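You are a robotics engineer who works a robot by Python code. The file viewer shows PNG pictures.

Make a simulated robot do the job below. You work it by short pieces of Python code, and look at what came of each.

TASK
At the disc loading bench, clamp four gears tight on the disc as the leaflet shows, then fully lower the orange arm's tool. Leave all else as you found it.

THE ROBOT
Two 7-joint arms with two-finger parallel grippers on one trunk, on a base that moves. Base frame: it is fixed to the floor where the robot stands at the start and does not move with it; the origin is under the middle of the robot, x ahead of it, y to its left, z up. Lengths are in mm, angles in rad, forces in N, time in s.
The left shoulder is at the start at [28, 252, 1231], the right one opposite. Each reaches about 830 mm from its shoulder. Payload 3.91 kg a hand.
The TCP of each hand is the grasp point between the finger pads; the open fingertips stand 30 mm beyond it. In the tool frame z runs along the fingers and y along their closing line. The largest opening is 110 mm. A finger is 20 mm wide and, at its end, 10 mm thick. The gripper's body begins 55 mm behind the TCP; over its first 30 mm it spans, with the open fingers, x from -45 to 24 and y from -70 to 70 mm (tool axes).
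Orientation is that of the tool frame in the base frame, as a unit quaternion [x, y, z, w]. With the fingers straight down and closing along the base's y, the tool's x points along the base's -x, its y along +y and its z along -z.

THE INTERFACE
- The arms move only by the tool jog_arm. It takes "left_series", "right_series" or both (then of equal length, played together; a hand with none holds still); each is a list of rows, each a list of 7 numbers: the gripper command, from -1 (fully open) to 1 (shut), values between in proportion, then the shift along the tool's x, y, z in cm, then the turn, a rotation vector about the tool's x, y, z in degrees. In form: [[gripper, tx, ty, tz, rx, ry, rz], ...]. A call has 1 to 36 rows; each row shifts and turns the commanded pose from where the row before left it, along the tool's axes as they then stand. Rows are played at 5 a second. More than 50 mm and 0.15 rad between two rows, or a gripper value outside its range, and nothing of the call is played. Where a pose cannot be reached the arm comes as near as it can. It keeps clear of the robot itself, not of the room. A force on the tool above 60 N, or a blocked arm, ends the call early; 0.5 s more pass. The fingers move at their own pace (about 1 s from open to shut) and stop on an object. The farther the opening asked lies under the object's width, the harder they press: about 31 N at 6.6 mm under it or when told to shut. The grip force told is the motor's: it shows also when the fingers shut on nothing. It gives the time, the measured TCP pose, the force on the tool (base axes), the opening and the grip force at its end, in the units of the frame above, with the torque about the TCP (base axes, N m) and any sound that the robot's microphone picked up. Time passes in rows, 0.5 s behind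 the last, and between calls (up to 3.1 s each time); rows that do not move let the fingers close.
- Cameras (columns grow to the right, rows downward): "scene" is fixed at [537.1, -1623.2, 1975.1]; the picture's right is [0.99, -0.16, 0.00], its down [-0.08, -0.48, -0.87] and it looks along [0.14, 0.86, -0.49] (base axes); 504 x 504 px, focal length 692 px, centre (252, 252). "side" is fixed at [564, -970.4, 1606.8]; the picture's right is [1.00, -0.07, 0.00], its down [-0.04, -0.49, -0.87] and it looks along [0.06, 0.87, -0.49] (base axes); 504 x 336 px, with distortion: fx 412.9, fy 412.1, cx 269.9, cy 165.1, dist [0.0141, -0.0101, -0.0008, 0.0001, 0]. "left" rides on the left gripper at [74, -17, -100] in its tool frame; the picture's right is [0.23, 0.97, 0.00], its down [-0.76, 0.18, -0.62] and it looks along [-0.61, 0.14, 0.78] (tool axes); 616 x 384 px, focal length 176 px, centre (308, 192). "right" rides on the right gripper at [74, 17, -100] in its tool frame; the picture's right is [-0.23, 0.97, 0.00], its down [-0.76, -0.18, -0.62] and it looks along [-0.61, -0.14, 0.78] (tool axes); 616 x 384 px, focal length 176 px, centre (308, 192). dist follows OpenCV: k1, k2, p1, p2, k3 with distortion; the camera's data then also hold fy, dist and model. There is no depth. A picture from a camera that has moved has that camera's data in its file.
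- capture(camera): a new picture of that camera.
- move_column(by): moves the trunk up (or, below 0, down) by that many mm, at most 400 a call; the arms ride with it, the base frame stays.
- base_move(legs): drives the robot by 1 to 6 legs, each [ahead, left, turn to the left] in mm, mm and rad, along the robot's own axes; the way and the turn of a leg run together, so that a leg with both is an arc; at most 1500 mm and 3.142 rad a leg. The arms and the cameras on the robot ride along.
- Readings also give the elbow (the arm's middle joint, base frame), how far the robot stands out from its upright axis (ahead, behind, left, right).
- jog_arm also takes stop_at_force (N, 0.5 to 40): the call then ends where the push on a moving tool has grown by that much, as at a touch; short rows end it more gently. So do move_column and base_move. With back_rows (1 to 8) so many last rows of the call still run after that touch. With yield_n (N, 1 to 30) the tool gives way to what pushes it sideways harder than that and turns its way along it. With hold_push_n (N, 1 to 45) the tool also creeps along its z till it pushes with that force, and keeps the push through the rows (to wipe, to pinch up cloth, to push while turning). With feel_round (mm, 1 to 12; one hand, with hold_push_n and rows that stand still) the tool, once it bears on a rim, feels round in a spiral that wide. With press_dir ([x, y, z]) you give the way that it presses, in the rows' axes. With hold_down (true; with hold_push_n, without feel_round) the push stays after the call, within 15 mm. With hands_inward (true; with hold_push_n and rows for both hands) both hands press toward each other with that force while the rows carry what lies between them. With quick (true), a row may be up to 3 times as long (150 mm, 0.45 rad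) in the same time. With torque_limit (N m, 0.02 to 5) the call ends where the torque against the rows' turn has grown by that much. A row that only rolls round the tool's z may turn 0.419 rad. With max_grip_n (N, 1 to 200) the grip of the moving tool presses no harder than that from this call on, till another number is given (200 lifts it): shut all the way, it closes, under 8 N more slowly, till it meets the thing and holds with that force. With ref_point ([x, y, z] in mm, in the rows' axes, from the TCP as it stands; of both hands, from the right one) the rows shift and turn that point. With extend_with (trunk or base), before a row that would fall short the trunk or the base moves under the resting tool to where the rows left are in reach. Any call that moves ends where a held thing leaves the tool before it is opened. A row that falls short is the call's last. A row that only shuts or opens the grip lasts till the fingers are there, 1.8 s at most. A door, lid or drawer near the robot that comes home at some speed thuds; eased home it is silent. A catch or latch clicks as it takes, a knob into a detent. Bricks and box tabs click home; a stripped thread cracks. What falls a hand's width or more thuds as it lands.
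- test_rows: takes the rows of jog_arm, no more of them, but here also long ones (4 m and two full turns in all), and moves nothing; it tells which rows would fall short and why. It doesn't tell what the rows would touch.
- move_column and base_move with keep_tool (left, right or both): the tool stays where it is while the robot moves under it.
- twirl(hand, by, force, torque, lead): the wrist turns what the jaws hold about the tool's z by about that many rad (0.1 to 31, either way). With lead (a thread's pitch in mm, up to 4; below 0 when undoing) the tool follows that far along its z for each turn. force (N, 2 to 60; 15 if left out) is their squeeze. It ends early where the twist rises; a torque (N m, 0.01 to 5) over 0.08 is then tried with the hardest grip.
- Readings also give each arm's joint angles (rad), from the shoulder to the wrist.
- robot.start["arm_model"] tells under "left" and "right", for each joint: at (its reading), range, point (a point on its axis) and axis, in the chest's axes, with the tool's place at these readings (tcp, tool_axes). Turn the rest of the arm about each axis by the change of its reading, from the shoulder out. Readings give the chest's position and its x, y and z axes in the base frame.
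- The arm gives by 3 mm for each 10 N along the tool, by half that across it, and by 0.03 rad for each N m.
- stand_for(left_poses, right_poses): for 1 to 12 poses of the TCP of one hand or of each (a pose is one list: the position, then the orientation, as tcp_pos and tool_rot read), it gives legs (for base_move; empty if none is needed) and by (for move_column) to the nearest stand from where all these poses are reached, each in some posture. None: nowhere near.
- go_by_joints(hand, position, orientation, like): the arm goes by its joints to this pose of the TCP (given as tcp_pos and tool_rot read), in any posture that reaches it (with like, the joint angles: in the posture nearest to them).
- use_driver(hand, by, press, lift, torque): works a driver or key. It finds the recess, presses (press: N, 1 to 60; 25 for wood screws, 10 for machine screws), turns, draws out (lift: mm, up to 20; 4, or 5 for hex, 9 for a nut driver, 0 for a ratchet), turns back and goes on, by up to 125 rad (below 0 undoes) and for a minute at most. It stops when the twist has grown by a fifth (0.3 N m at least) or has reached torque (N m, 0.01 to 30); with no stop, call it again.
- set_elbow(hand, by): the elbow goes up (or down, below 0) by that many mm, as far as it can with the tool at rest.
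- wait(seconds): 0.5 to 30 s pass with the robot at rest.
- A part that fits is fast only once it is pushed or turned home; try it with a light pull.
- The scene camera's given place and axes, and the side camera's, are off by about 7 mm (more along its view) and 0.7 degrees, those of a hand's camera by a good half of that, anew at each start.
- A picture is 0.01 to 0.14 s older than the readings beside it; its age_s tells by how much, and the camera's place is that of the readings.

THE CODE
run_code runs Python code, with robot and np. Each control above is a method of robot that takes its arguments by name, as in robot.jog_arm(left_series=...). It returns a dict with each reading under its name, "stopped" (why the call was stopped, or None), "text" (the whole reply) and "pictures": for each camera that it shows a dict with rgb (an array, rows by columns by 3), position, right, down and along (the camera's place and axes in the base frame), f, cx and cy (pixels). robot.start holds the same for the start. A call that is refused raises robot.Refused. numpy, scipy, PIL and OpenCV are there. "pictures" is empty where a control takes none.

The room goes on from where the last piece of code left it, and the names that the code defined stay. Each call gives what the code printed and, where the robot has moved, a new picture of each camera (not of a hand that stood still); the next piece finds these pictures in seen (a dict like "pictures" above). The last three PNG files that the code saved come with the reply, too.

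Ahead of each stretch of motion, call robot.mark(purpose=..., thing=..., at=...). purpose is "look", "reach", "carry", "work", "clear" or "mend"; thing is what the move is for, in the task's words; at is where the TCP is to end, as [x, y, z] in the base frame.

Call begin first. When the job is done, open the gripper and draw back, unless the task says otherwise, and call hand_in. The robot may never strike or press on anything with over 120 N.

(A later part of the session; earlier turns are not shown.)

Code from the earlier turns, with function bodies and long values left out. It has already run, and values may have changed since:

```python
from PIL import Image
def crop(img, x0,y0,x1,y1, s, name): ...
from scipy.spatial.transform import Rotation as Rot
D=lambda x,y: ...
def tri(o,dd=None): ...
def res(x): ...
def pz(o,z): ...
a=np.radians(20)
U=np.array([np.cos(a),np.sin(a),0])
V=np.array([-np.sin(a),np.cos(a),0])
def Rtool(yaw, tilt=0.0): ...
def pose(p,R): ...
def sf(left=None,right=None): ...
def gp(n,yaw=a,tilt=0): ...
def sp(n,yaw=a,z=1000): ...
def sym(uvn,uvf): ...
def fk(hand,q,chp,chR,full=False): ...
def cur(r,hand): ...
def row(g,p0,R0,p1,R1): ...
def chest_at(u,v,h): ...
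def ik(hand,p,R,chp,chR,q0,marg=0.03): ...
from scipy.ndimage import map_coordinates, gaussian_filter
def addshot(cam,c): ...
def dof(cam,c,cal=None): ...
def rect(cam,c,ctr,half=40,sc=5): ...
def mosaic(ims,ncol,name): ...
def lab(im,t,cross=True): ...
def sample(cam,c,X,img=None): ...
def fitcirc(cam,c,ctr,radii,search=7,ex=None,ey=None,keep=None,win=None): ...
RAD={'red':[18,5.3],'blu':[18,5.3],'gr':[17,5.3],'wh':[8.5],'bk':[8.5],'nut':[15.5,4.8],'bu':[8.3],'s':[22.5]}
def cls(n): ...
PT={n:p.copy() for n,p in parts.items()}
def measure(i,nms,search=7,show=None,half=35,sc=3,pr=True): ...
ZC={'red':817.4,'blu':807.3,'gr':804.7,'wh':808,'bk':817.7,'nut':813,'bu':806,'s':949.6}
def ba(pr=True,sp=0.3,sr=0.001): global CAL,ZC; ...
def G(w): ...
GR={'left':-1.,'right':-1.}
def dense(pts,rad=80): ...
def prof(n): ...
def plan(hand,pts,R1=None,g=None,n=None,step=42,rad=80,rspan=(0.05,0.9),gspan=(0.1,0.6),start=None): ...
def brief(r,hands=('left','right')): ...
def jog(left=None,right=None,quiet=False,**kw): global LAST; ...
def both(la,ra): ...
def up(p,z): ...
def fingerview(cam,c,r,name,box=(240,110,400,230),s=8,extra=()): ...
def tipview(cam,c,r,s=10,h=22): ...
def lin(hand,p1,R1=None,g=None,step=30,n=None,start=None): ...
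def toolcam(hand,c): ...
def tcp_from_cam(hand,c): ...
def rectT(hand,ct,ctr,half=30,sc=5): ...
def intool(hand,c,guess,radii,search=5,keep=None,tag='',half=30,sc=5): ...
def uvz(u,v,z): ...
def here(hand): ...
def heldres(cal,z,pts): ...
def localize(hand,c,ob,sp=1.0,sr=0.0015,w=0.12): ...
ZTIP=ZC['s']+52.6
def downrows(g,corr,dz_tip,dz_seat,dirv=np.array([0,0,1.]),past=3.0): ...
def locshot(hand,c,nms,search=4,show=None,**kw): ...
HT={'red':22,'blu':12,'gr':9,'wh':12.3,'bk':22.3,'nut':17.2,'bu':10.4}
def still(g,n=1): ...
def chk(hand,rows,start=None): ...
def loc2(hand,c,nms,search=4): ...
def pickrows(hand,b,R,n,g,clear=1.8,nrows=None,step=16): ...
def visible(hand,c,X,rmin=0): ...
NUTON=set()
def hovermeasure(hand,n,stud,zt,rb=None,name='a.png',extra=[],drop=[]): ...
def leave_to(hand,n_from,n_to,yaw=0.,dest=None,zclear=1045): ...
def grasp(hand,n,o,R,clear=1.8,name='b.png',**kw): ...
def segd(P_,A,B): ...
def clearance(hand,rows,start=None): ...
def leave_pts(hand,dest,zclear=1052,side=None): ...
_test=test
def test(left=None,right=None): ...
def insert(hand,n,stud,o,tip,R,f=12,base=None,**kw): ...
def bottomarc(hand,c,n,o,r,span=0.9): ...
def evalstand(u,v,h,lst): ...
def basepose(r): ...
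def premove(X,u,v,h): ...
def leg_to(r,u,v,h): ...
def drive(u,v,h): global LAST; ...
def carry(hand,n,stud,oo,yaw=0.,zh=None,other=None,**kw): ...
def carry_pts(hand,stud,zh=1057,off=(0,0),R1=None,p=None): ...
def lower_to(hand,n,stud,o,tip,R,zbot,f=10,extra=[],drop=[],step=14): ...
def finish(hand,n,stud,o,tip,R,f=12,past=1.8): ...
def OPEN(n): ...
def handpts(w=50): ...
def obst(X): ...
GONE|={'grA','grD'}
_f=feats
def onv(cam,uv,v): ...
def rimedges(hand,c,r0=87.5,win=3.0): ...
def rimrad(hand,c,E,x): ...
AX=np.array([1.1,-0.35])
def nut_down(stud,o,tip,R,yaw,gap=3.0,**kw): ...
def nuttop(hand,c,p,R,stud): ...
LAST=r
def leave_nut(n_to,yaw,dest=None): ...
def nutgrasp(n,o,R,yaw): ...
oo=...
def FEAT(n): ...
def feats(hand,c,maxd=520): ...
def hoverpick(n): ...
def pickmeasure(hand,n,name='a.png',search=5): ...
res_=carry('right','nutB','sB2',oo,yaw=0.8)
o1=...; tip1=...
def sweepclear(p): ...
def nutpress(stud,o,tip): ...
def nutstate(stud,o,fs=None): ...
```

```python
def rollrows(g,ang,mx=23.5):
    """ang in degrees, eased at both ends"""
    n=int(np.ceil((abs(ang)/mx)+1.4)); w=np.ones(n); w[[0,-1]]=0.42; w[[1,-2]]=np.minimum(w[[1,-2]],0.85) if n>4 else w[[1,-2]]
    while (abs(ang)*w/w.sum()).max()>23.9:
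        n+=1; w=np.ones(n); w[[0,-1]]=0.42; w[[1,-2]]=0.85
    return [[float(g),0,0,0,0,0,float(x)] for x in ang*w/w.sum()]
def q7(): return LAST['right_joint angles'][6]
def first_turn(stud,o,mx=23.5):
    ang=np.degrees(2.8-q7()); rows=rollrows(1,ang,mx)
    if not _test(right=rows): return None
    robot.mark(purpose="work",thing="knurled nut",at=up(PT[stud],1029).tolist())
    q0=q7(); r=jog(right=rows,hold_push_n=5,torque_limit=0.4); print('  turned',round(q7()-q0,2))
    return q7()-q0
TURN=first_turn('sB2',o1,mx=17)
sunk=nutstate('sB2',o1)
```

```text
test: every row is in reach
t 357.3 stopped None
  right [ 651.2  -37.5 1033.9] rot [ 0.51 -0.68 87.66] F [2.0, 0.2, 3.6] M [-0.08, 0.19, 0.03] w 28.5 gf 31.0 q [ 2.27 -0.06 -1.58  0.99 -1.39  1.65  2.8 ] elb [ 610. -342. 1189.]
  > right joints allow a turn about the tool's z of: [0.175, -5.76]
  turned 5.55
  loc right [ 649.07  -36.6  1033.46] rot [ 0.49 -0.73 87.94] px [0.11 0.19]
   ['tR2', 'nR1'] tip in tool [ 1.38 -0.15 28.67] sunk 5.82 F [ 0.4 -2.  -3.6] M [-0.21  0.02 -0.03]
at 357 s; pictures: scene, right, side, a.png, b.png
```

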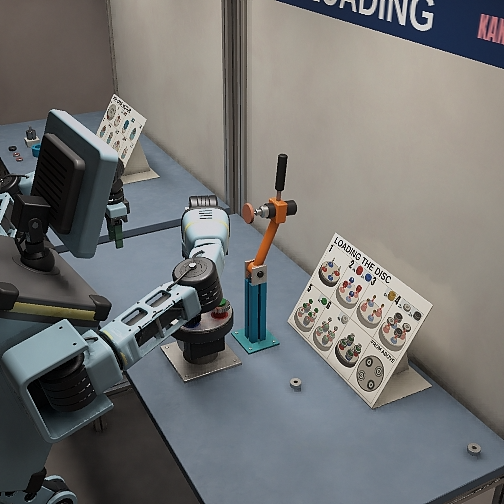

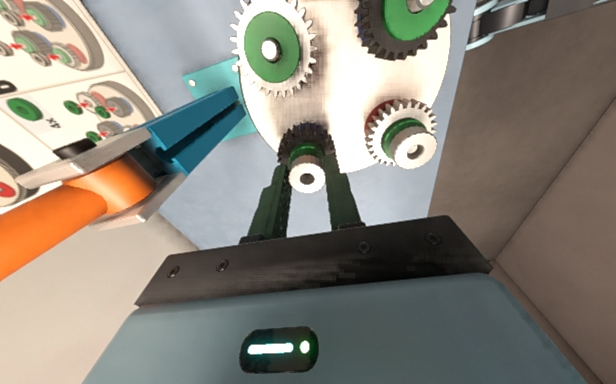

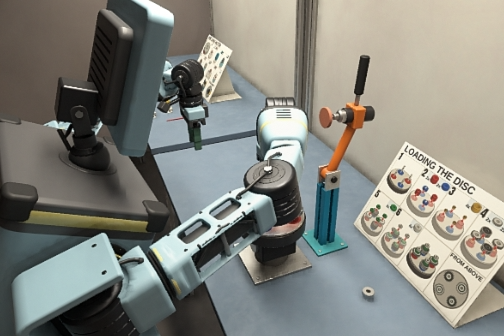

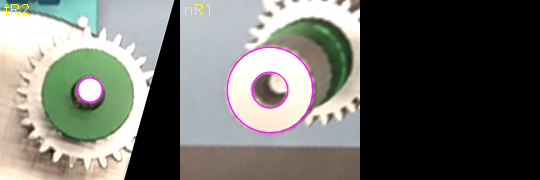

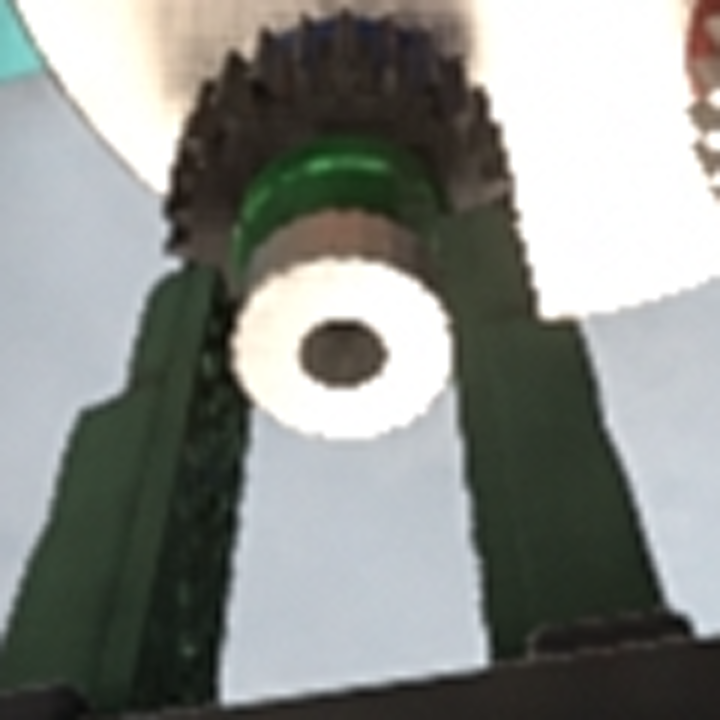

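```python
def stroke(stud,dz,fwd=None,lim=0.25):
    back=np.degrees(q7()+2.85); fwd=np.degrees(5.65) if fwd is None else fwd
    if fwd<np.degrees(5.6): back=min(back,max(fwd+np.degrees(q7()-2.8),0))
    g=G(38)
    b=rollrows(g,-(back-7)) +[[g,0,0,dz/10,0,0,-7.0]]
    rows=still(g)+b+still(1)+rollrows(1,fwd)
    assert len(rows)<=36,len(rows)
    qs=q7()-np.radians(back)
    r=jog(right=rows,torque_limit=lim,quiet=True)
    R=cur(r,'right')[1]; M=R.T@r['right_moment']
    print('stroke t',r['t'],'z',r['right_tcp_pos'],'turned',round(q7()-qs,2),'F',(R.T@r['right_wrist_force']).round(1),'M',M.round(2),'w',r['right_width'],'tilt',np.degrees(R[:2,2]).round(2),r['stopped'],[l for l in r['text'].split('\n') if 'sound' in l or 'short' in l])
    return q7()-qs,r['stopped'],-M[2]
robot.mark(purpose="work",thing="knurled nut",at=up(PT['sB2'],1029).tolist())
for i in range(3):
    d,stp,M=stroke('sB2',0.0 if i==0 else 1.3); TURN+=d
    if stp or M>0.15: break
print(TURN); sunk=nutstate('sB2',o1)
```

```text
stroke t 365.8 z [651.2, -37.6, 1030.0] turned 5.65 F [ 1.3 -1.1 -0.5] M [ 0.25  0.1  -0.  ] w 28.6 tilt [0.27 0.37] None []
stroke t 373.9 z [650.2, -38.4, 1028.1] turned 5.66 F [ 0.5 -1.2  0.2] M [0.04 0.02 0.02] w 28.5 tilt [0.15 0.6 ] None []
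stroke t 381.9 z [650.1, -39.1, 1027.2] turned 5.65 F [ 3.3 -0.6 -0.1] M [ 0.17  0.1  -0.04] w 29.1 tilt [0.29 0.21] None []
22.501
  loc right [ 649.22  -36.9  1027.25] rot [ 0.11 -0.4  88.28] px [0.06 0.06]
   ['tR2', 'nR1'] tip in tool [ 0.79 -0.19 22.47] sunk 12.02 F [ 3.3 -0.6 -0.1] M [ 0.17  0.1  -0.04]
at 382 s; pictures: scene, right, side, a.png, b.png
```

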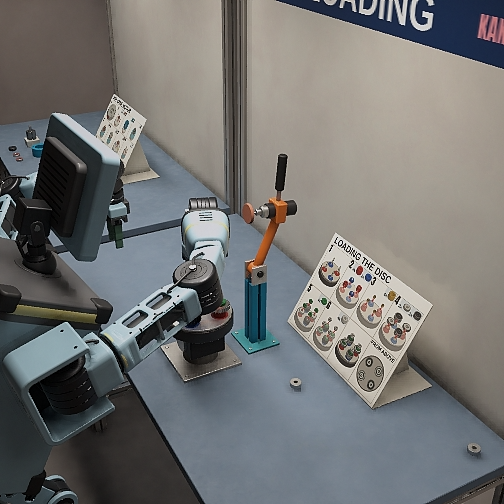

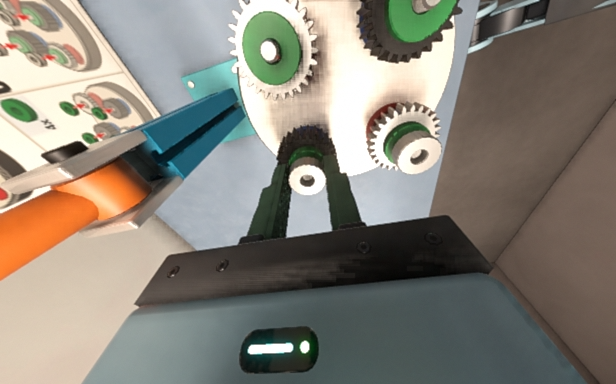

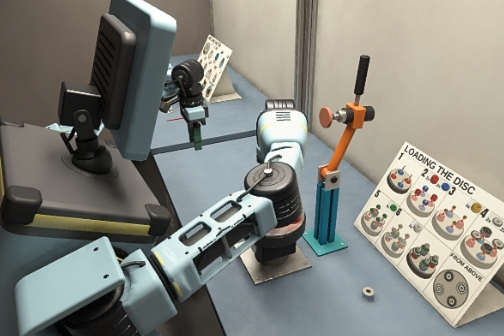

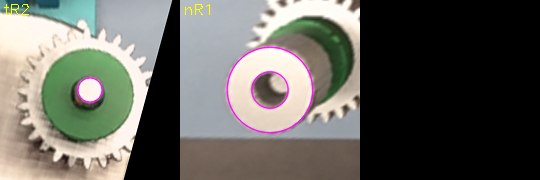

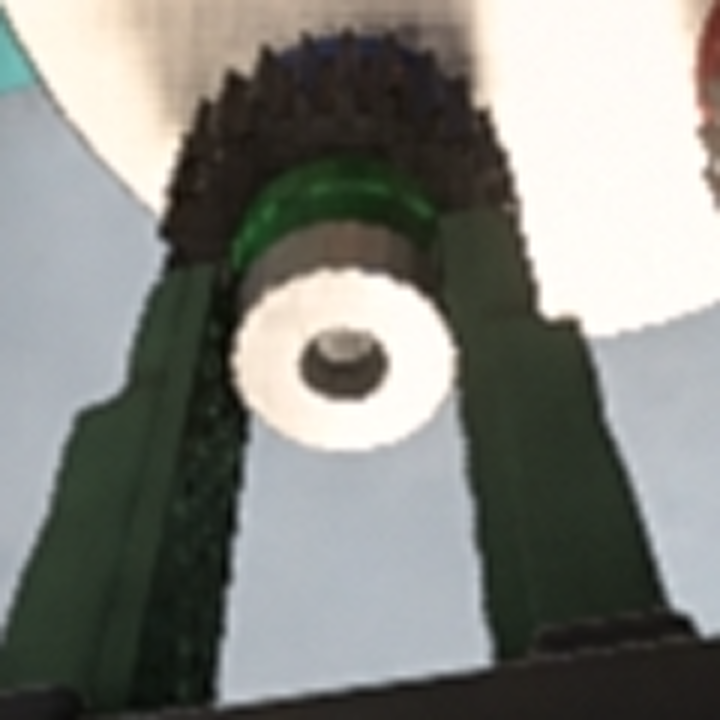

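```python
def nuttop2(stud,fs=None):
    c=robot.capture(camera='right')['pictures']['right']
    fs=[f for f in (feats('right',c) if fs is None else fs) if f[1:]!=stud[1:]]
    if fs: p,R,ims=loc2('right',c,fs)
    else: p,R=tcp_from_cam('right',c)
    crop(c['rgb'],250,120,370,240,6,'b.png')
    return nuttop('right',c,p,R,stud)
nuttop2('sB2')
d,stp,M=stroke('sB2',-0.5); TURN+=d; print(TURN)
nuttop2('sB2')
```

```text
loc right [ 649.21  -36.91 1027.25] rot [ 0.11 -0.4  88.29] px [0.06 0.06]
  right  in tool [ 0.03 -0.48 16.75] r [14.51  5.79] res 0.1 0.99
  nut top z 1011.6 miss [0.07 0.  ]
stroke t 388.8 z [649.7, -39.1, 1027.5] turned 3.01 F [-2.5 -1.   0.8] M [ 0.17 -0.08  0.11] w 28.6 tilt [-0.04  0.41] stopped in row 28 (right hand): the torque grew by the amount asked; the commanded pose is now the measured one []
25.515
  loc right [ 649.9   -39.81 1028.47] rot [   0.15    0.37 -120.88] px [0.04]
  right  in tool [ 3.62 -0.15 17.97] r [14.79  5.72] res 0.28 0.91
  nut top z 1008.21 miss [ 0.05 -0.02]
at 389 s; pictures: scene, right, side, b.png
```

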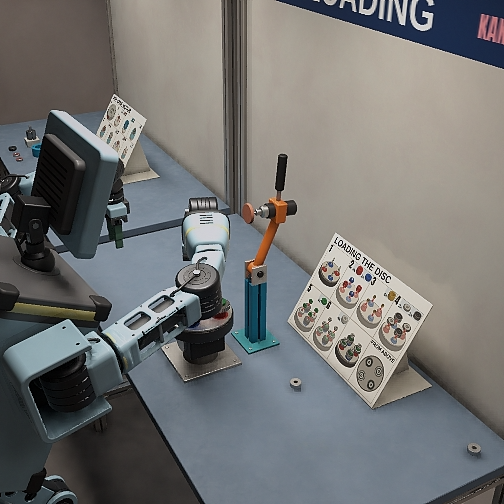

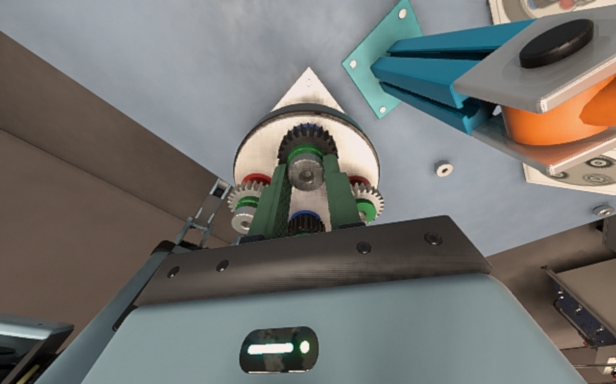

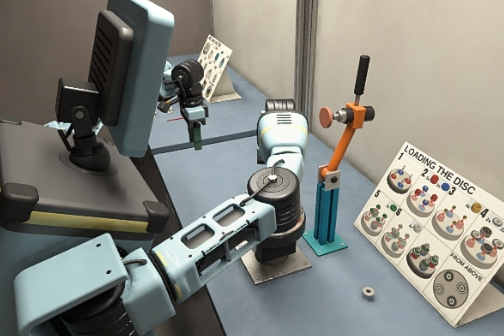

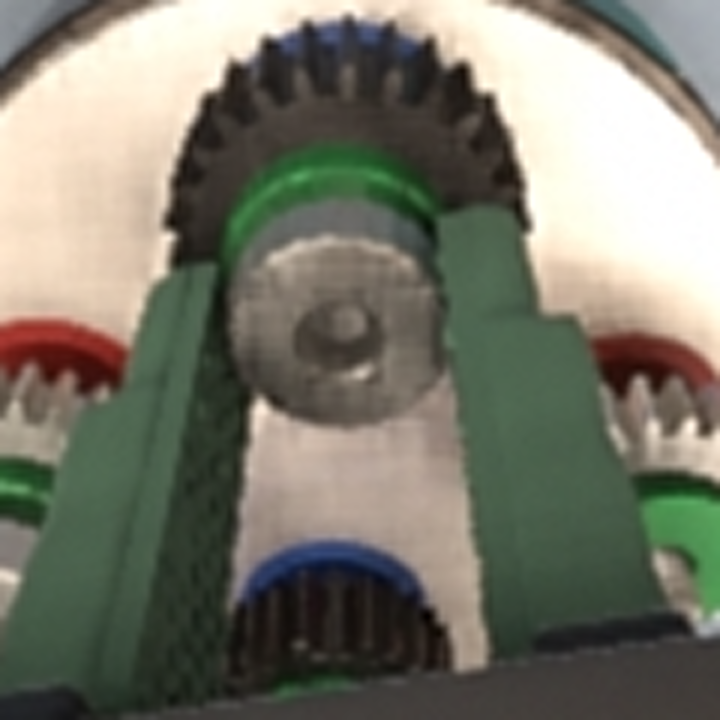

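```python
def twist(n=10):
    r=jog(right=[[1,0,0,0,0,0,2.5]]*n,torque_limit=1.0,quiet=True)
    R=cur(r,'right')[1]; print('twist t',r['t'],r['right_tcp_pos'],'q7',q7(),'F',(R.T@r['right_wrist_force']).round(1),'M',(R.T@r['right_moment']).round(2),'w',r['right_width'],r['stopped'],[l for l in r['text'].split('\n') if 'sound' in l])
    return -(R.T@r['right_moment'])[2]
M=twist(12)
nuttop2('sB2',['nutC'])
```

```text
twist t 391.9 [650.0, -36.8, 1028.7] q7 0.677 F [-0.5 -0.5 -0.1] M [-0.02  0.   -0.24] w 28.7 None []
  loc right [ 649.38  -38.51 1028.89] rot [   0.25    0.62 -150.19] px [0.08]
  right  in tool [ 2.25 -0.36 18.39] r [14.69  5.58] res 0.19 0.95
  nut top z 1008.54 miss [-0.22  0.32]
at 392 s; pictures: scene, right, side, b.png
```

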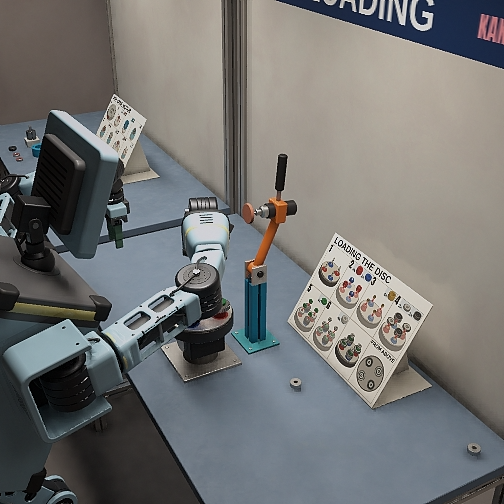

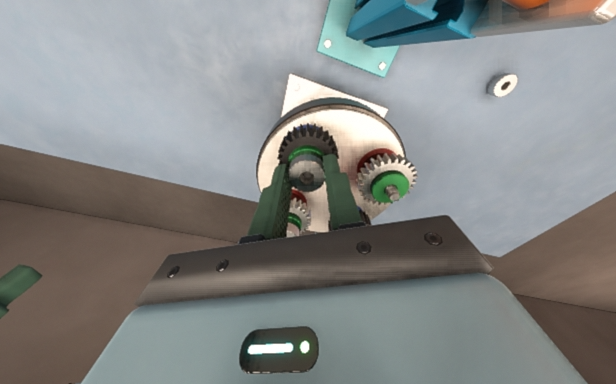

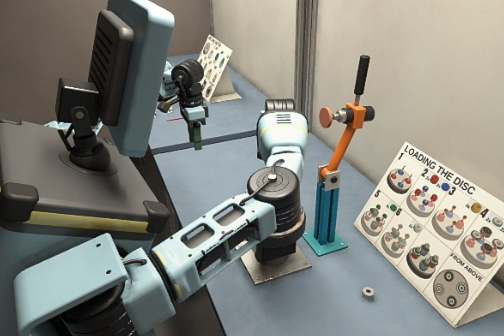

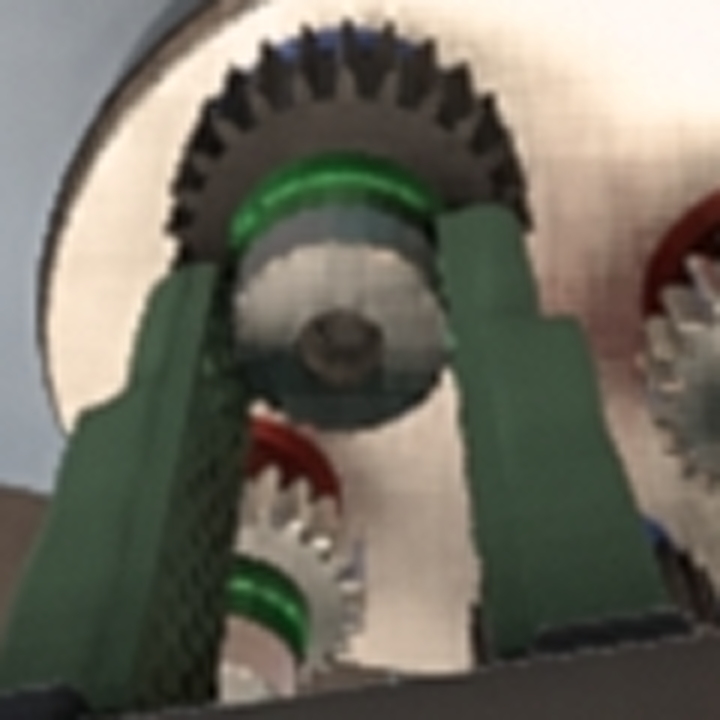

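```python
r=robot.wait(seconds=0.5); LAST=r; R=cur(r,'right')[1]; M0=-(R.T@r['right_moment'])[2]; print(M0)
r=jog(right=[[1,0,0,0,0,0,5]]*6,torque_limit=float(max(0.05,0.38-M0)))
```

```text
0.18010368881354916
t 393.4 stopped stopped in row 4 (right hand): the torque grew by the amount asked; the commanded pose is now the measured one
  right [ 649.9  -36.8 1028.7] rot [   0.69    0.78 -159.5 ] F [0.7, 1.2, 0.5] M [0.04, 0.01, -0.18] w 28.7 gf 31.4 q [ 2.21 -0.06 -1.49  1.   -1.49  1.7   0.84] elb [ 616. -341. 1174.]
  > right joints allow a turn about the tool's z of: [2.094, -3.84]
  > stopped in row 4 (right hand): the torque grew by the amount asked; the commanded pose is now the measured one
at 393 s; pictures: scene, right, side
```

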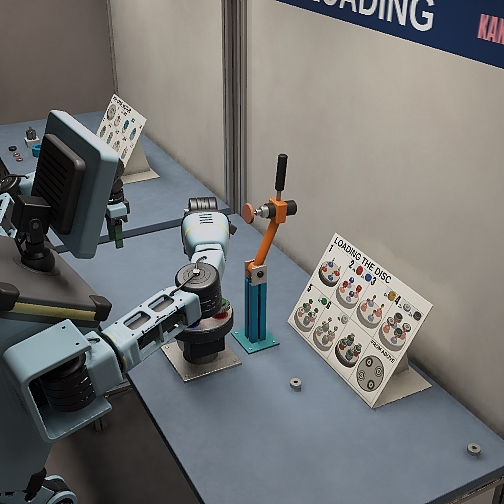

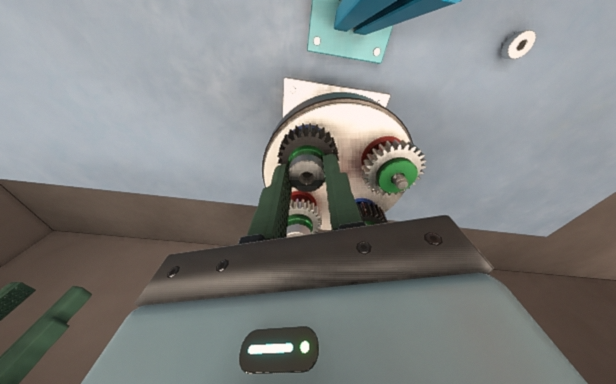

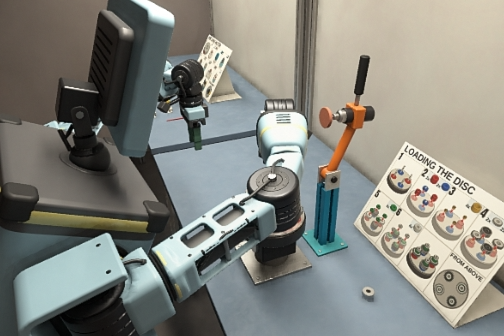

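```python
NUTON.add('sB2')
def yaw_now():
    R=cur(LAST,'right')[1]; return np.arctan2(-R[1,0],-R[0,0])-a
def after(rows,hand='right'):
    p,R=cur(LAST,hand)
    for x in rows:
        p=p+R@np.array(x[1:4])*10; R=R@Rot.from_rotvec(np.radians(x[4:7])).as_matrix()
    return p,R
def leave_nut(n_to,yaw,dest=None,unroll=0,mark=True):
    g=G(44); GR['right']=g; dest=hoverpick(n_to) if dest is None else dest
    rows=still(g)+(rollrows(g,-unroll) if unroll else [])
    rows+=plan('right',leave_pts('right',dest,1052),R1=Rtool(a+yaw),g=G(46),rad=45,rspan=(0.04,0.95),start=after(rows))
    chk('right',rows); print(len(rows))
    clearance('right',rows[1+len(rollrows(g,-unroll)) if unroll else 1:],start=after(rows[:1+len(rollrows(g,-unroll)) if unroll else 1]))
    return rows if _test(right=rows) else None
print(np.degrees(yaw_now()))
rows=leave_nut('nutC',0.0,unroll=110)
```

```text
-159.50640563958035
right [[598, -257, 1029], [598, -257, 1029], [598, -257, 1029], [598, -257, 1029], [598, -257, 1029], [598, -257, 1029], [598, -257, 1029], [598, -257, 1029], [598, -257, 1045], [598, -281, 1066], [598, -322, 1067], [598, -364, 1065], [598, -406, 1062], [605, -446, 1056], [630, -474, 1038], [661, -493, 1016], [691, -511, 994], [714, -525, 963], [720, -528, 922], [720, -528, 894], [720, -528, 880]]
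21
  clearance {'post': 88, 'arm': 76, 'tool': 25, 'disc': 104, 'leaf': 138, 'stacks': 87}
test: every row is in reach
at 393 s; pictures: scene, side
```

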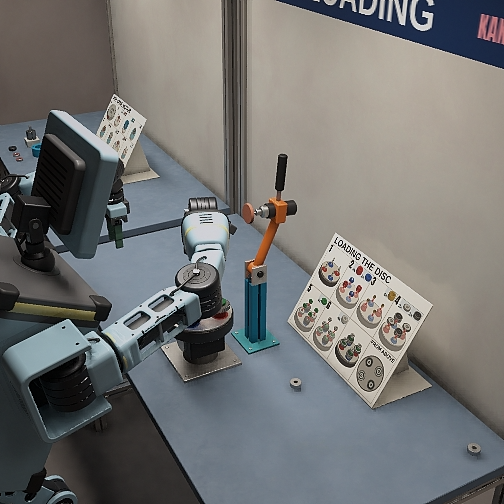

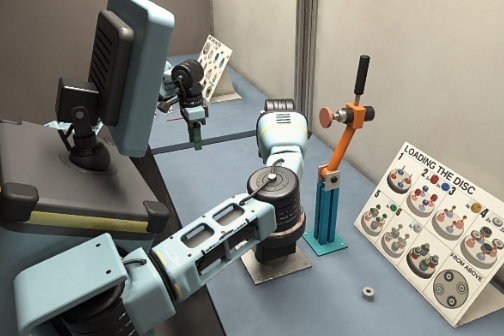

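```python
robot.mark(purpose="reach",thing="knurled nut",at=up(PT['nutC'],836).tolist())
jog(right=rows)
o,R=pickmeasure('right','nutC')
good,oo=nutgrasp('nutC',o,R,0.0)
if good:
    res_=carry('right','nutC','sR2',oo,yaw=0.9)
    if res_:
        o,tip,R,c=res_
        if np.linalg.norm(tip[:2]-o[:2])<8: o1,tip1,R1_,c=nut_down('sR2',o,tip,R,0.9)
```

```text
t 398.3 stopped None
  right [ 859.9 -247.5  879.1] rot [-0.25  0.07  0.62] F [-0.6, 0.9, -0.9] M [0.0, -0.02, -0.02] w 45.9 gf 0.1 q [ 1.96  0.44 -1.55  0.99 -1.64  1.51 -2.47] elb [ 676. -497. 1095.]
  > right joints allow a turn about the tool's z of: [5.411, -0.524]
['nutC']
  loc right [ 860.35 -248.06  879.63] rot [-0.09  0.07  0.64] px [0.01]
  right  in tool [ 4.02 -0.79 62.04] r [14.33  5.66] res 0.1 1.0
  model [ 4.01 -0.79 62.04]
t 400.0 stopped None
  right [ 855.8 -249.9  836.9] rot [-0.23 -0.04  0.51] F [-0.1, 0.6, -1.0] M [0.01, 0.01, 0.0] w 42.5 gf 0.0 q [ 1.89  0.44 -1.56  0.98 -1.66  1.44 -2.47] elb [ 678. -493. 1068.]
  > right joints allow a turn about the tool's z of: [5.411, -0.524]
['nutC']
  loc right [ 856.82 -250.24  837.4 ] rot [-0.26  0.03  0.39] px [0.01]
  right  in tool [-0.    0.04 19.8 ] r [14.46  5.86] res 0.21 0.98
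  model [-0.    0.02 19.8 ]
t 401.3 stopped None
  right [ 859.5 -250.7  835.7] rot [-0.36  0.05  0.51] F [1.2, 0.2, 0.1] M [0.01, 0.02, -0.01] w 28.4 gf 30.8 q [ 1.89  0.43 -1.56  0.97 -1.66  1.44 -2.48] elb [ 677. -494. 1072.]
  > right joints allow a turn about the tool's z of: [5.411, -0.524]
  right  in tool [ 0.93 -0.32 19.8 ] r [14.46  6.09] res 0.12 0.92
right [[722, -530, 852], [722, -530, 884], [721, -529, 924], [712, -525, 962], [695, -515, 997], [669, -502, 1024], [639, -483, 1043], [615, -455, 1057], [602, -418, 1064], [598, -378, 1063], [597, -352, 1061], [597, -338, 1060]]
  clearance {'post': 98, 'arm': 82, 'tool': 34, 'disc': 106, 'leaf': 122, 'stacks': 100}
test: every row is in reach
t 404.1 stopped None
  right [ 674.7 -114.3 1062.3] rot [ 0.04 -0.23 51.45] F [-0.3, 0.4, -0.6] M [0.01, -0.01, 0.02] w 28.4 gf 31.2 q [ 2.25  0.18 -1.44  1.27 -1.44  1.78 -2.8 ] elb [ 651. -416. 1183.]
  > right joints allow a turn about the tool's z of: [5.934, -0.175]
['tB1', 'nR1']
  loc right [ 673.54 -112.29 1061.35] rot [ 0.17 -0.14 51.45] px [0.07 0.09]
  right  in tool [ 1.04 -0.42 19.8 ] r [14.25  5.92] res 0.1 0.92
  tip in tool [ 1.2  -4.19 56.57]
t 405.3 stopped None
  right [ 677.6 -115.1 1043.8] rot [ 0.16 -0.21 51.45] F [0.3, -0.4, -0.6] M [-0.02, -0.01, 0.02] w 28.4 gf 30.5 q [ 2.22  0.2  -1.45  1.3  -1.46  1.75 -2.79] elb [ 655. -420. 1172.]
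  > right joints allow a turn about the tool's z of: [6.283, -0.175]
['tB1', 'nR1']
  loc right [ 676.36 -113.86 1043.48] rot [ 0.21 -0.17 51.52] px [0.07 0.07]
  right  in tool [ 1.   -0.33 19.8 ] r [14.36  5.89] res 0.11 0.99
  tip in tool [ 0.58 -1.02 38.69]
at 405 s; pictures: scene, right, side, b.png, a.png
```

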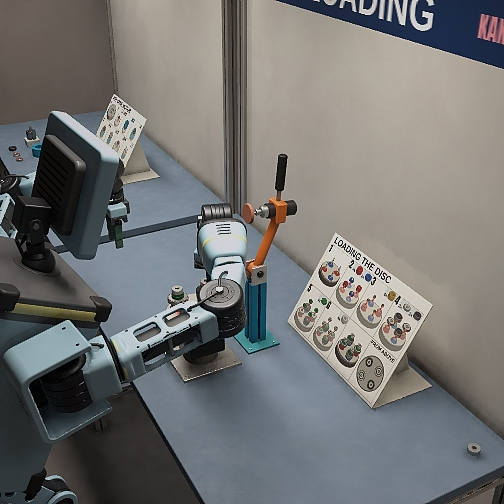

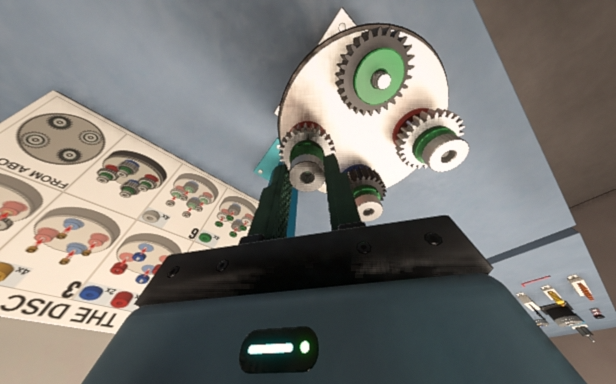

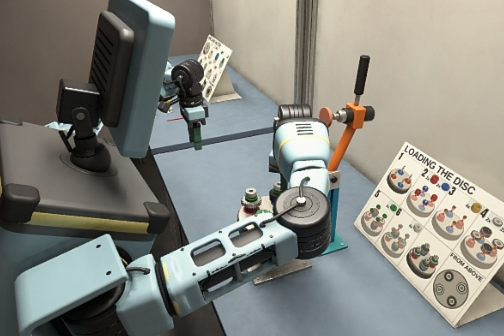

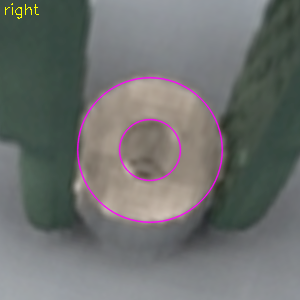

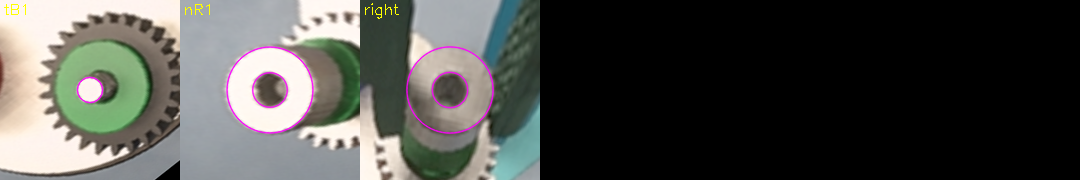

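```python
sunk=nutpress('sR2',o1,tip1)
if sunk>3.3:
    TURN=first_turn('sR2',o1,mx=20)
    sunk2=nutstate('sR2',o1)
```

```text
t 406.7 stopped None
  right [ 677.5 -114.5 1035.5] rot [ 0.3  -0.31 51.61] F [1.0, 2.6, 6.3] M [0.0, 0.0, 0.03] w 28.4 gf 31.0 q [ 2.21  0.2  -1.46  1.3  -1.48  1.74 -2.79] elb [ 655. -419. 1168.]
  > right joints allow a turn about the tool's z of: [6.109, -0.175]
  loc right [ 677.   -113.03 1035.56] rot [ 0.21 -0.35 51.55] px [0.06 0.05]
   ['tB1', 'nR1'] tip in tool [ 1.61 -0.59 30.77] sunk 5.63 F [-2.8 -0.1 -6.3] M [-0.   -0.   -0.03]
test: every row is in reach
t 411.2 stopped None
  right [ 679.1 -115.  1034.5] rot [-0.18 -0.42 91.19] F [0.4, 2.0, 4.1] M [0.09, -0.01, 0.01] w 28.4 gf 30.5 q [ 2.31  0.2  -1.62  1.3  -1.35  1.63  2.78] elb [ 650. -420. 1197.]
  > right joints allow a turn about the tool's z of: [0.175, -5.76]
  turned 5.57
  loc right [ 677.29 -114.11 1036.06] rot [ 0.03 -0.4  91.24] px [0.04]
   ['tB1'] tip in tool [ 0.47  0.45 31.27] sunk 5.13 F [-1.7 -1.1 -4.1] M [ 0.04 -0.08 -0.01]
at 411 s; pictures: scene, right, side, a.png, b.png
```

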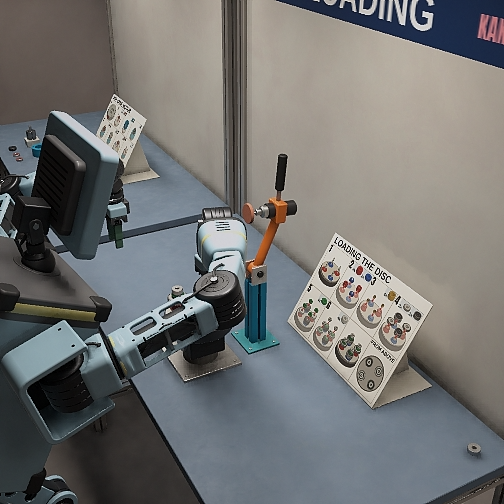

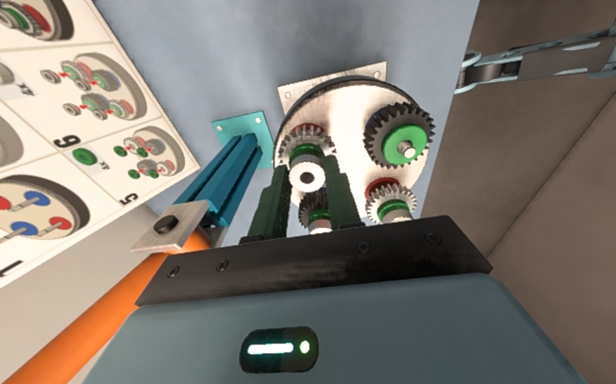

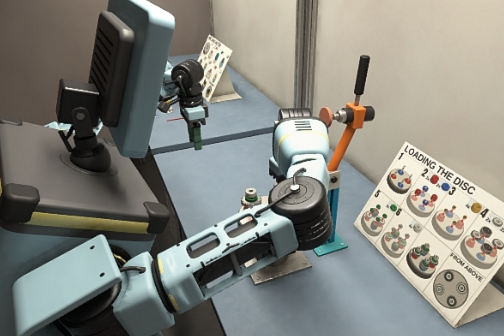

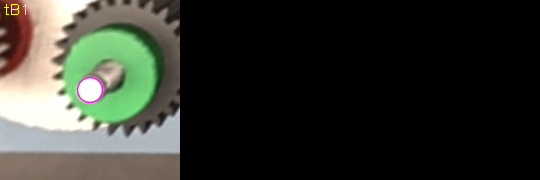

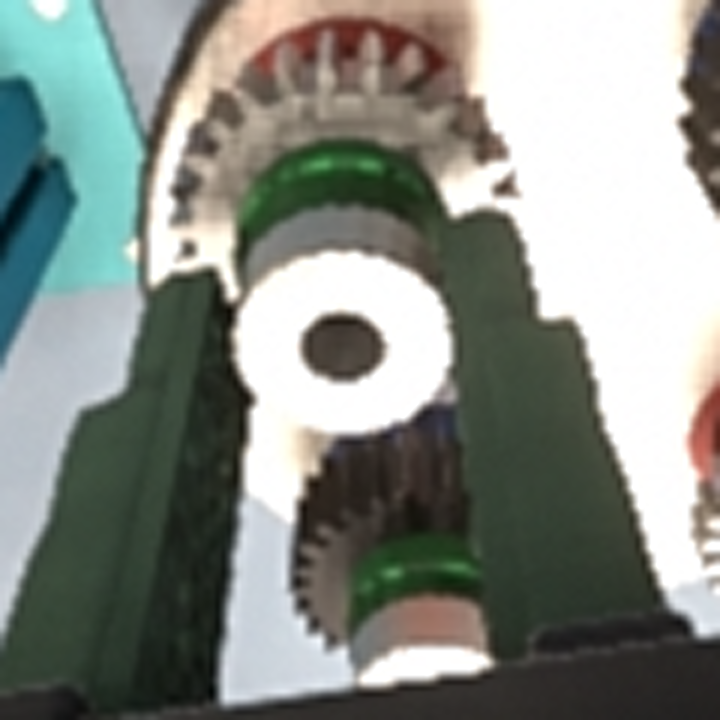

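```python
robot.mark(purpose="work",thing="knurled nut",at=up(PT['sR2'],1029).tolist())
for i in range(3):
    d,stp,M=stroke('sR2',-0.5 if i==0 else (1.2 if here('right')[2]>1029.5 else 0)); TURN+=d
    if stp or M>0.15: break
print(TURN); nuttop2('sR2',['tB1','nR1'])
```

```text
stroke t 419.6 z [677.9, -115.7, 1031.9] turned 5.65 F [-1.  -2.6  0.2] M [-0.03  0.06 -0.02] w 28.6 tilt [ 0.25 -0.04] None []
stroke t 427.8 z [677.3, -116.1, 1029.8] turned 5.65 F [ 1.5 -2.1  0.8] M [ 0.   -0.06 -0.04] w 29.1 tilt [ 0.25 -0.04] None []
stroke t 435.9 z [677.9, -114.8, 1027.5] turned 5.65 F [-5.  -3.8 -0.1] M [ 0.02 -0.02 -0.01] w 28.7 tilt [0.07 0.09] None []
22.521
  skip nR1
  loc right [ 677.23 -113.85 1029.12] rot [ 0.08 -0.26 90.7 ] px [0.03]
  right  in tool [-0.12 -0.75 18.62] r [14.71  5.86] res 0.18 0.99
  nut top z 1012.04 miss [0.87 0.1 ]
at 436 s; pictures: scene, right, side, b.png
```

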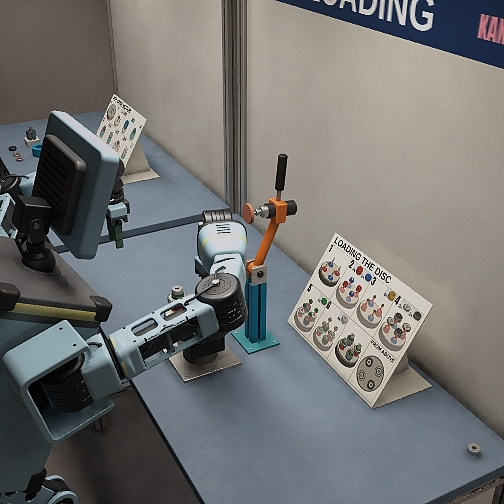

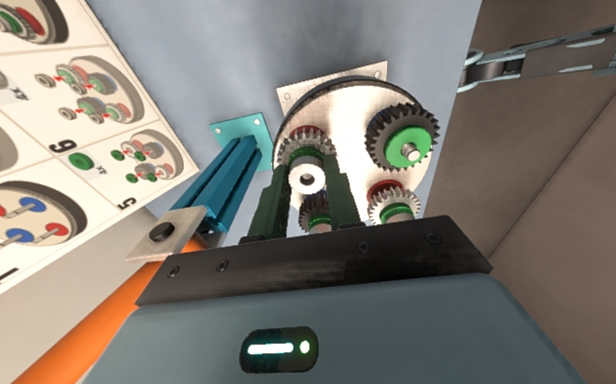

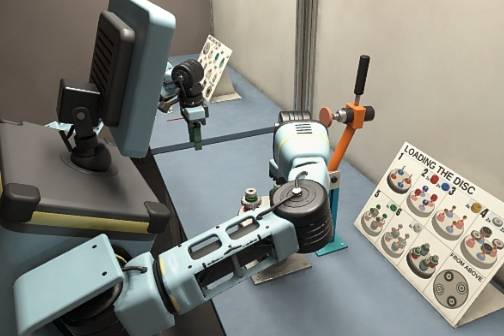

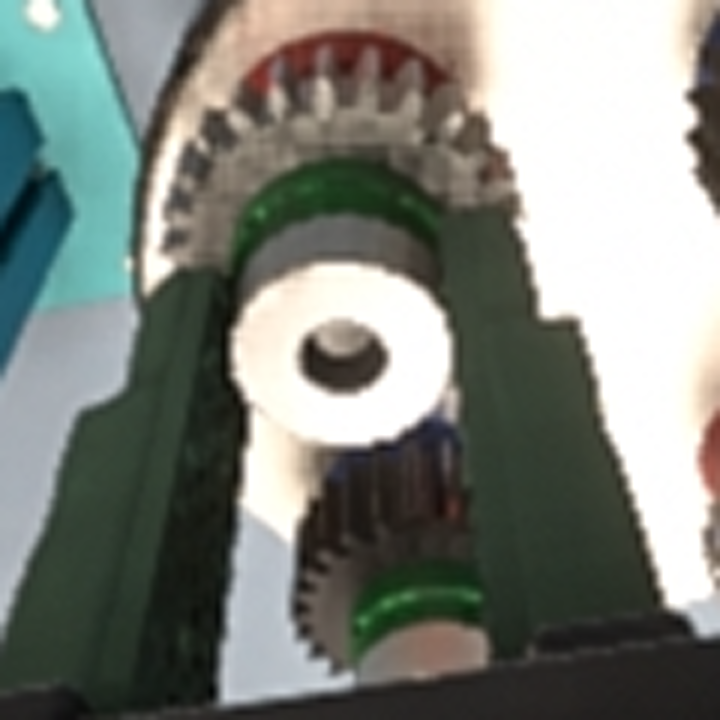

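```python
def stroke(stud,dz,fwd=None,lim=0.3,recentre=True):
    back=np.degrees(q7()+2.85); fwd=np.degrees(5.65) if fwd is None else fwd
    g=G(38); R=cur(LAST,'right')[1]; F=R.T@LAST['right_wrist_force']
    d=0.15*F[:2] if (recentre and np.linalg.norm(F[:2])>2.5) else np.zeros(2)
    b=[[g,float(d[0]/10),float(d[1]/10),dz/10,0,0,-7.0]]+rollrows(g,-(back-7))
    rows=still(g)+b+still(1)+rollrows(1,fwd)
    assert len(rows)<=36,len(rows)
    qs=q7()-np.radians(back)
    r=jog(right=rows,torque_limit=lim,quiet=True)
    R=cur(r,'right')[1]; M=R.T@r['right_moment']
    print('stroke t',r['t'],'z',r['right_tcp_pos'],'turned',round(q7()-qs,2),'F',(R.T@r['right_wrist_force']).round(1),'M',M.round(2),'w',r['right_width'],'tilt',np.degrees(R[:2,2]).round(2),r['stopped'],[l for l in r['text'].split('\n') if 'sound' in l or 'short' in l])
    return q7()-qs,r['stopped'],-M[2]
d,stp,M=stroke('sR2',0); TURN+=d; print(TURN,np.degrees(yaw_now()))
c=robot.capture(camera='right')['pictures']['right']; crop(c['rgb'],250,120,370,240,6,'b.png')
```

```text
stroke t 443.8 z [678.3, -114.5, 1030.0] turned 3.33 F [-1.1 -0.9 -0.3] M [-0.03  0.01  0.2 ] w 28.6 tilt [0.23 0.28] stopped in row 28 (right hand): the torque grew by the amount asked; the commanded pose is now the measured one []
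25.851 -135.98897221079437
at 444 s; pictures: scene, right, side, b.png
```

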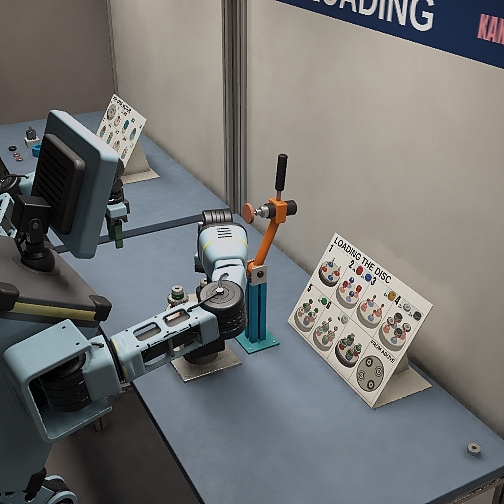

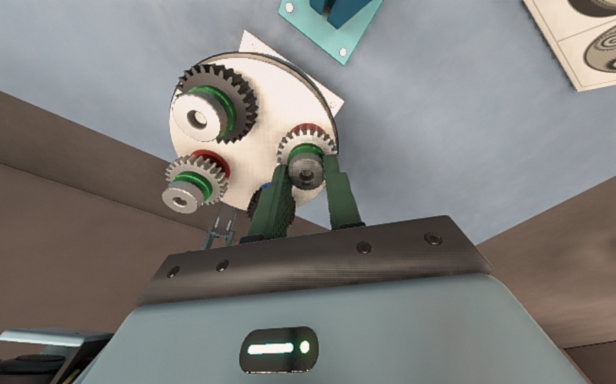

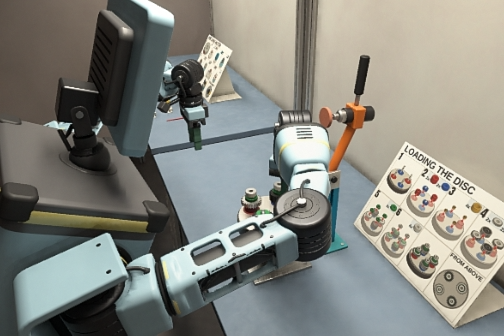

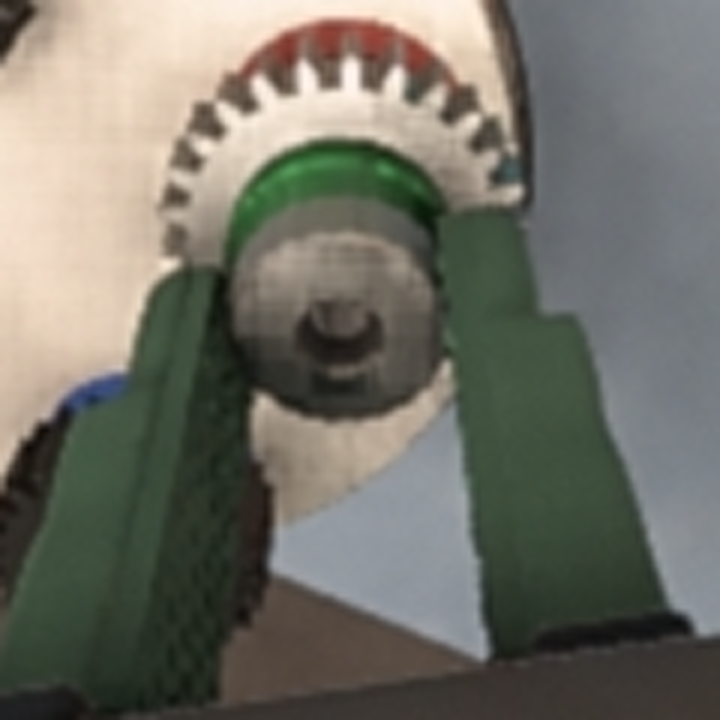

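```python
cA=robot.capture(camera='right')['pictures']['right']; yA=yaw_now()
r=jog(right=[[1,0,0,0,0,0,x] for x in (3,6,6,6,6,5,3)],torque_limit=1.2,quiet=True)
R=cur(r,'right')[1]; print((R.T@r['right_moment']).round(2),r['stopped'],np.degrees([yA,yaw_now()]))
cB=robot.capture(camera='right')['pictures']['right']
def face(c,half=18,sc=14):
    p,R=tcp_from_cam('right',c); o_,_=intool('right',c,[2,0,p[2]-1010.3],RAD['nut'],search=4)
    im=rect('right',c,p+R@o_,half,sc).astype(float).mean(-1)
    hp=gaussian_filter(im,3)-gaussian_filter(im,22)
    return np.clip(im,0,255).astype('u1'),np.clip(128+hp*12,0,255).astype('u1')
fa,fb=face(cA),face(cB)
Image.fromarray(np.vstack([np.hstack([fa[0],fb[0]]),np.hstack([fa[1],fb[1]])])).save('a.png')
```

```text
[-0.03  0.   -0.21] None [-135.989 -170.455]
  right  in tool [ 3.39 -0.19 19.54] r [14.7   5.49] res 0.19 0.92
  right  in tool [ 2.   -0.53 21.  ] r [14.82  5.5 ] res 0.18 0.97
at 446 s; pictures: scene, right, side, a.png
```

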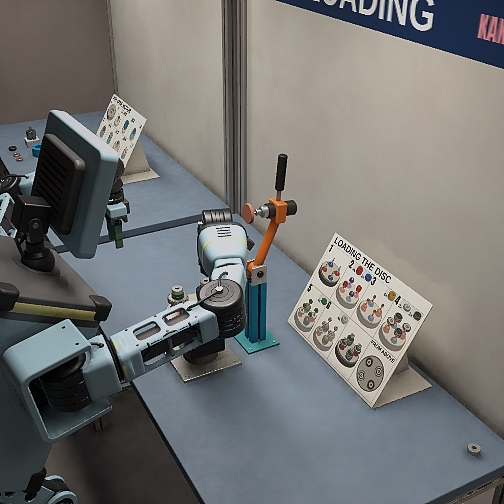

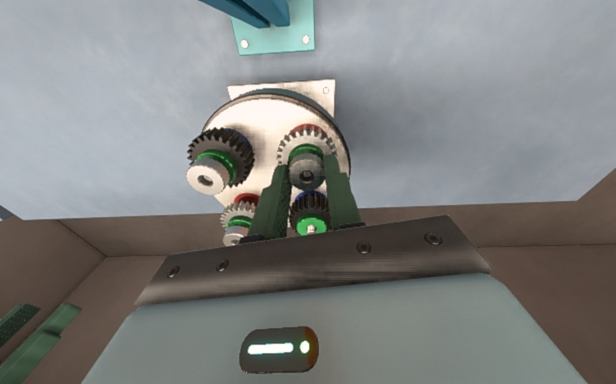

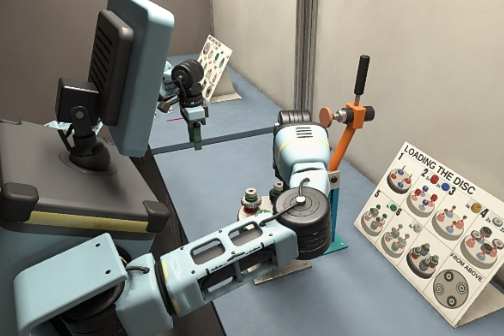

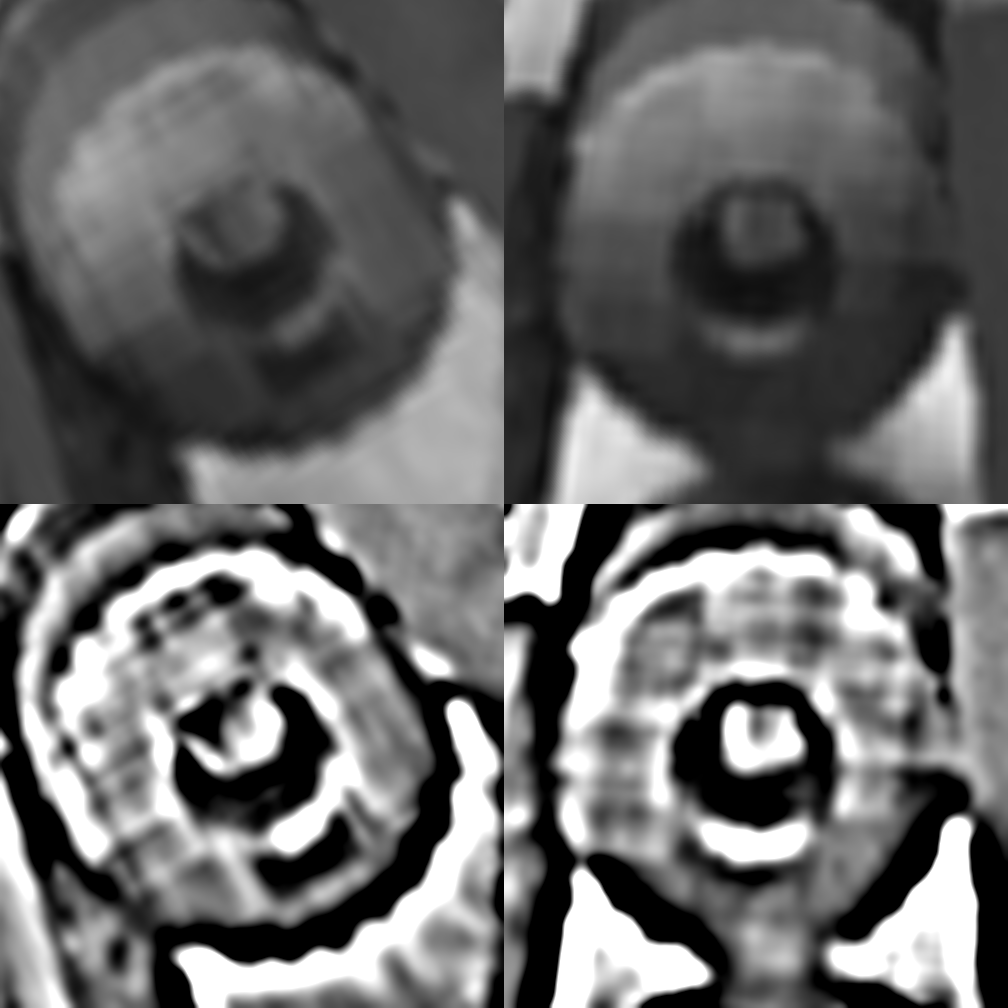

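```python
NUTON.add('sR2')
g=G(44); GR['right']=g
rows=still(g)+rollrows(g,-120); p_,R_=after(rows); R1=Rtool(a-0.7)
tB=up(PT['sB2'],1047)-R1@np.r_[AX,0]
rows+=plan('right',[up(p_,1056),up(tB,1056),tB],R1=R1,rad=10,step=24,start=(p_,R_))
chk('right',rows); clearance('right',rows[8:],start=after(rows[:8]))
if _test(right=rows):
    robot.mark(purpose="mend",thing="knurled nut",at=up(PT['sB2'],1029).tolist())
    jog(right=rows)
    c=robot.capture(camera='right')['pictures']['right']; p,R=tcp_from_cam('right',c); p=(p+here('right')+[0,0,1.1])/2
    o,im=intool('right',c,R.T@(up(PT['sB2'],1010.5)-p),RAD['nut']); mosaic([im],1,'a.png')
```

```text
right [[598, -338, 1029], [598, -338, 1029], [598, -338, 1029], [598, -338, 1029], [598, -338, 1029], [598, -338, 1029], [598, -338, 1029], [598, -338, 1029], [598, -338, 1038], [598, -336, 1054], [598, -315, 1056], [598, -294, 1056], [599, -273, 1056], [599, -260, 1054], [599, -258, 1047]]
  clearance {'post': 78, 'arm': 72, 'tool': 27, 'disc': 140, 'leaf': 296, 'stacks': 80}
test: every row is in reach
t 449.3 stopped None
  right [ 652.1  -37.8 1046.8] rot [ -0.14   0.09 -40.39] F [0.1, -0.2, 0.0] M [0.02, 0.01, 0.0] w 43.8 gf 0.0 q [ 2.22 -0.08 -1.43  0.94 -1.51  1.77 -1.26] elb [ 606. -336. 1175.]
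  > right joints allow a turn about the tool's z of: [4.189, -1.745]
  right  in tool [ 3.24  0.37 37.4 ] r [14.59  5.8 ] res 0.11 0.93
at 449 s; pictures: scene, right, side, a.png
```

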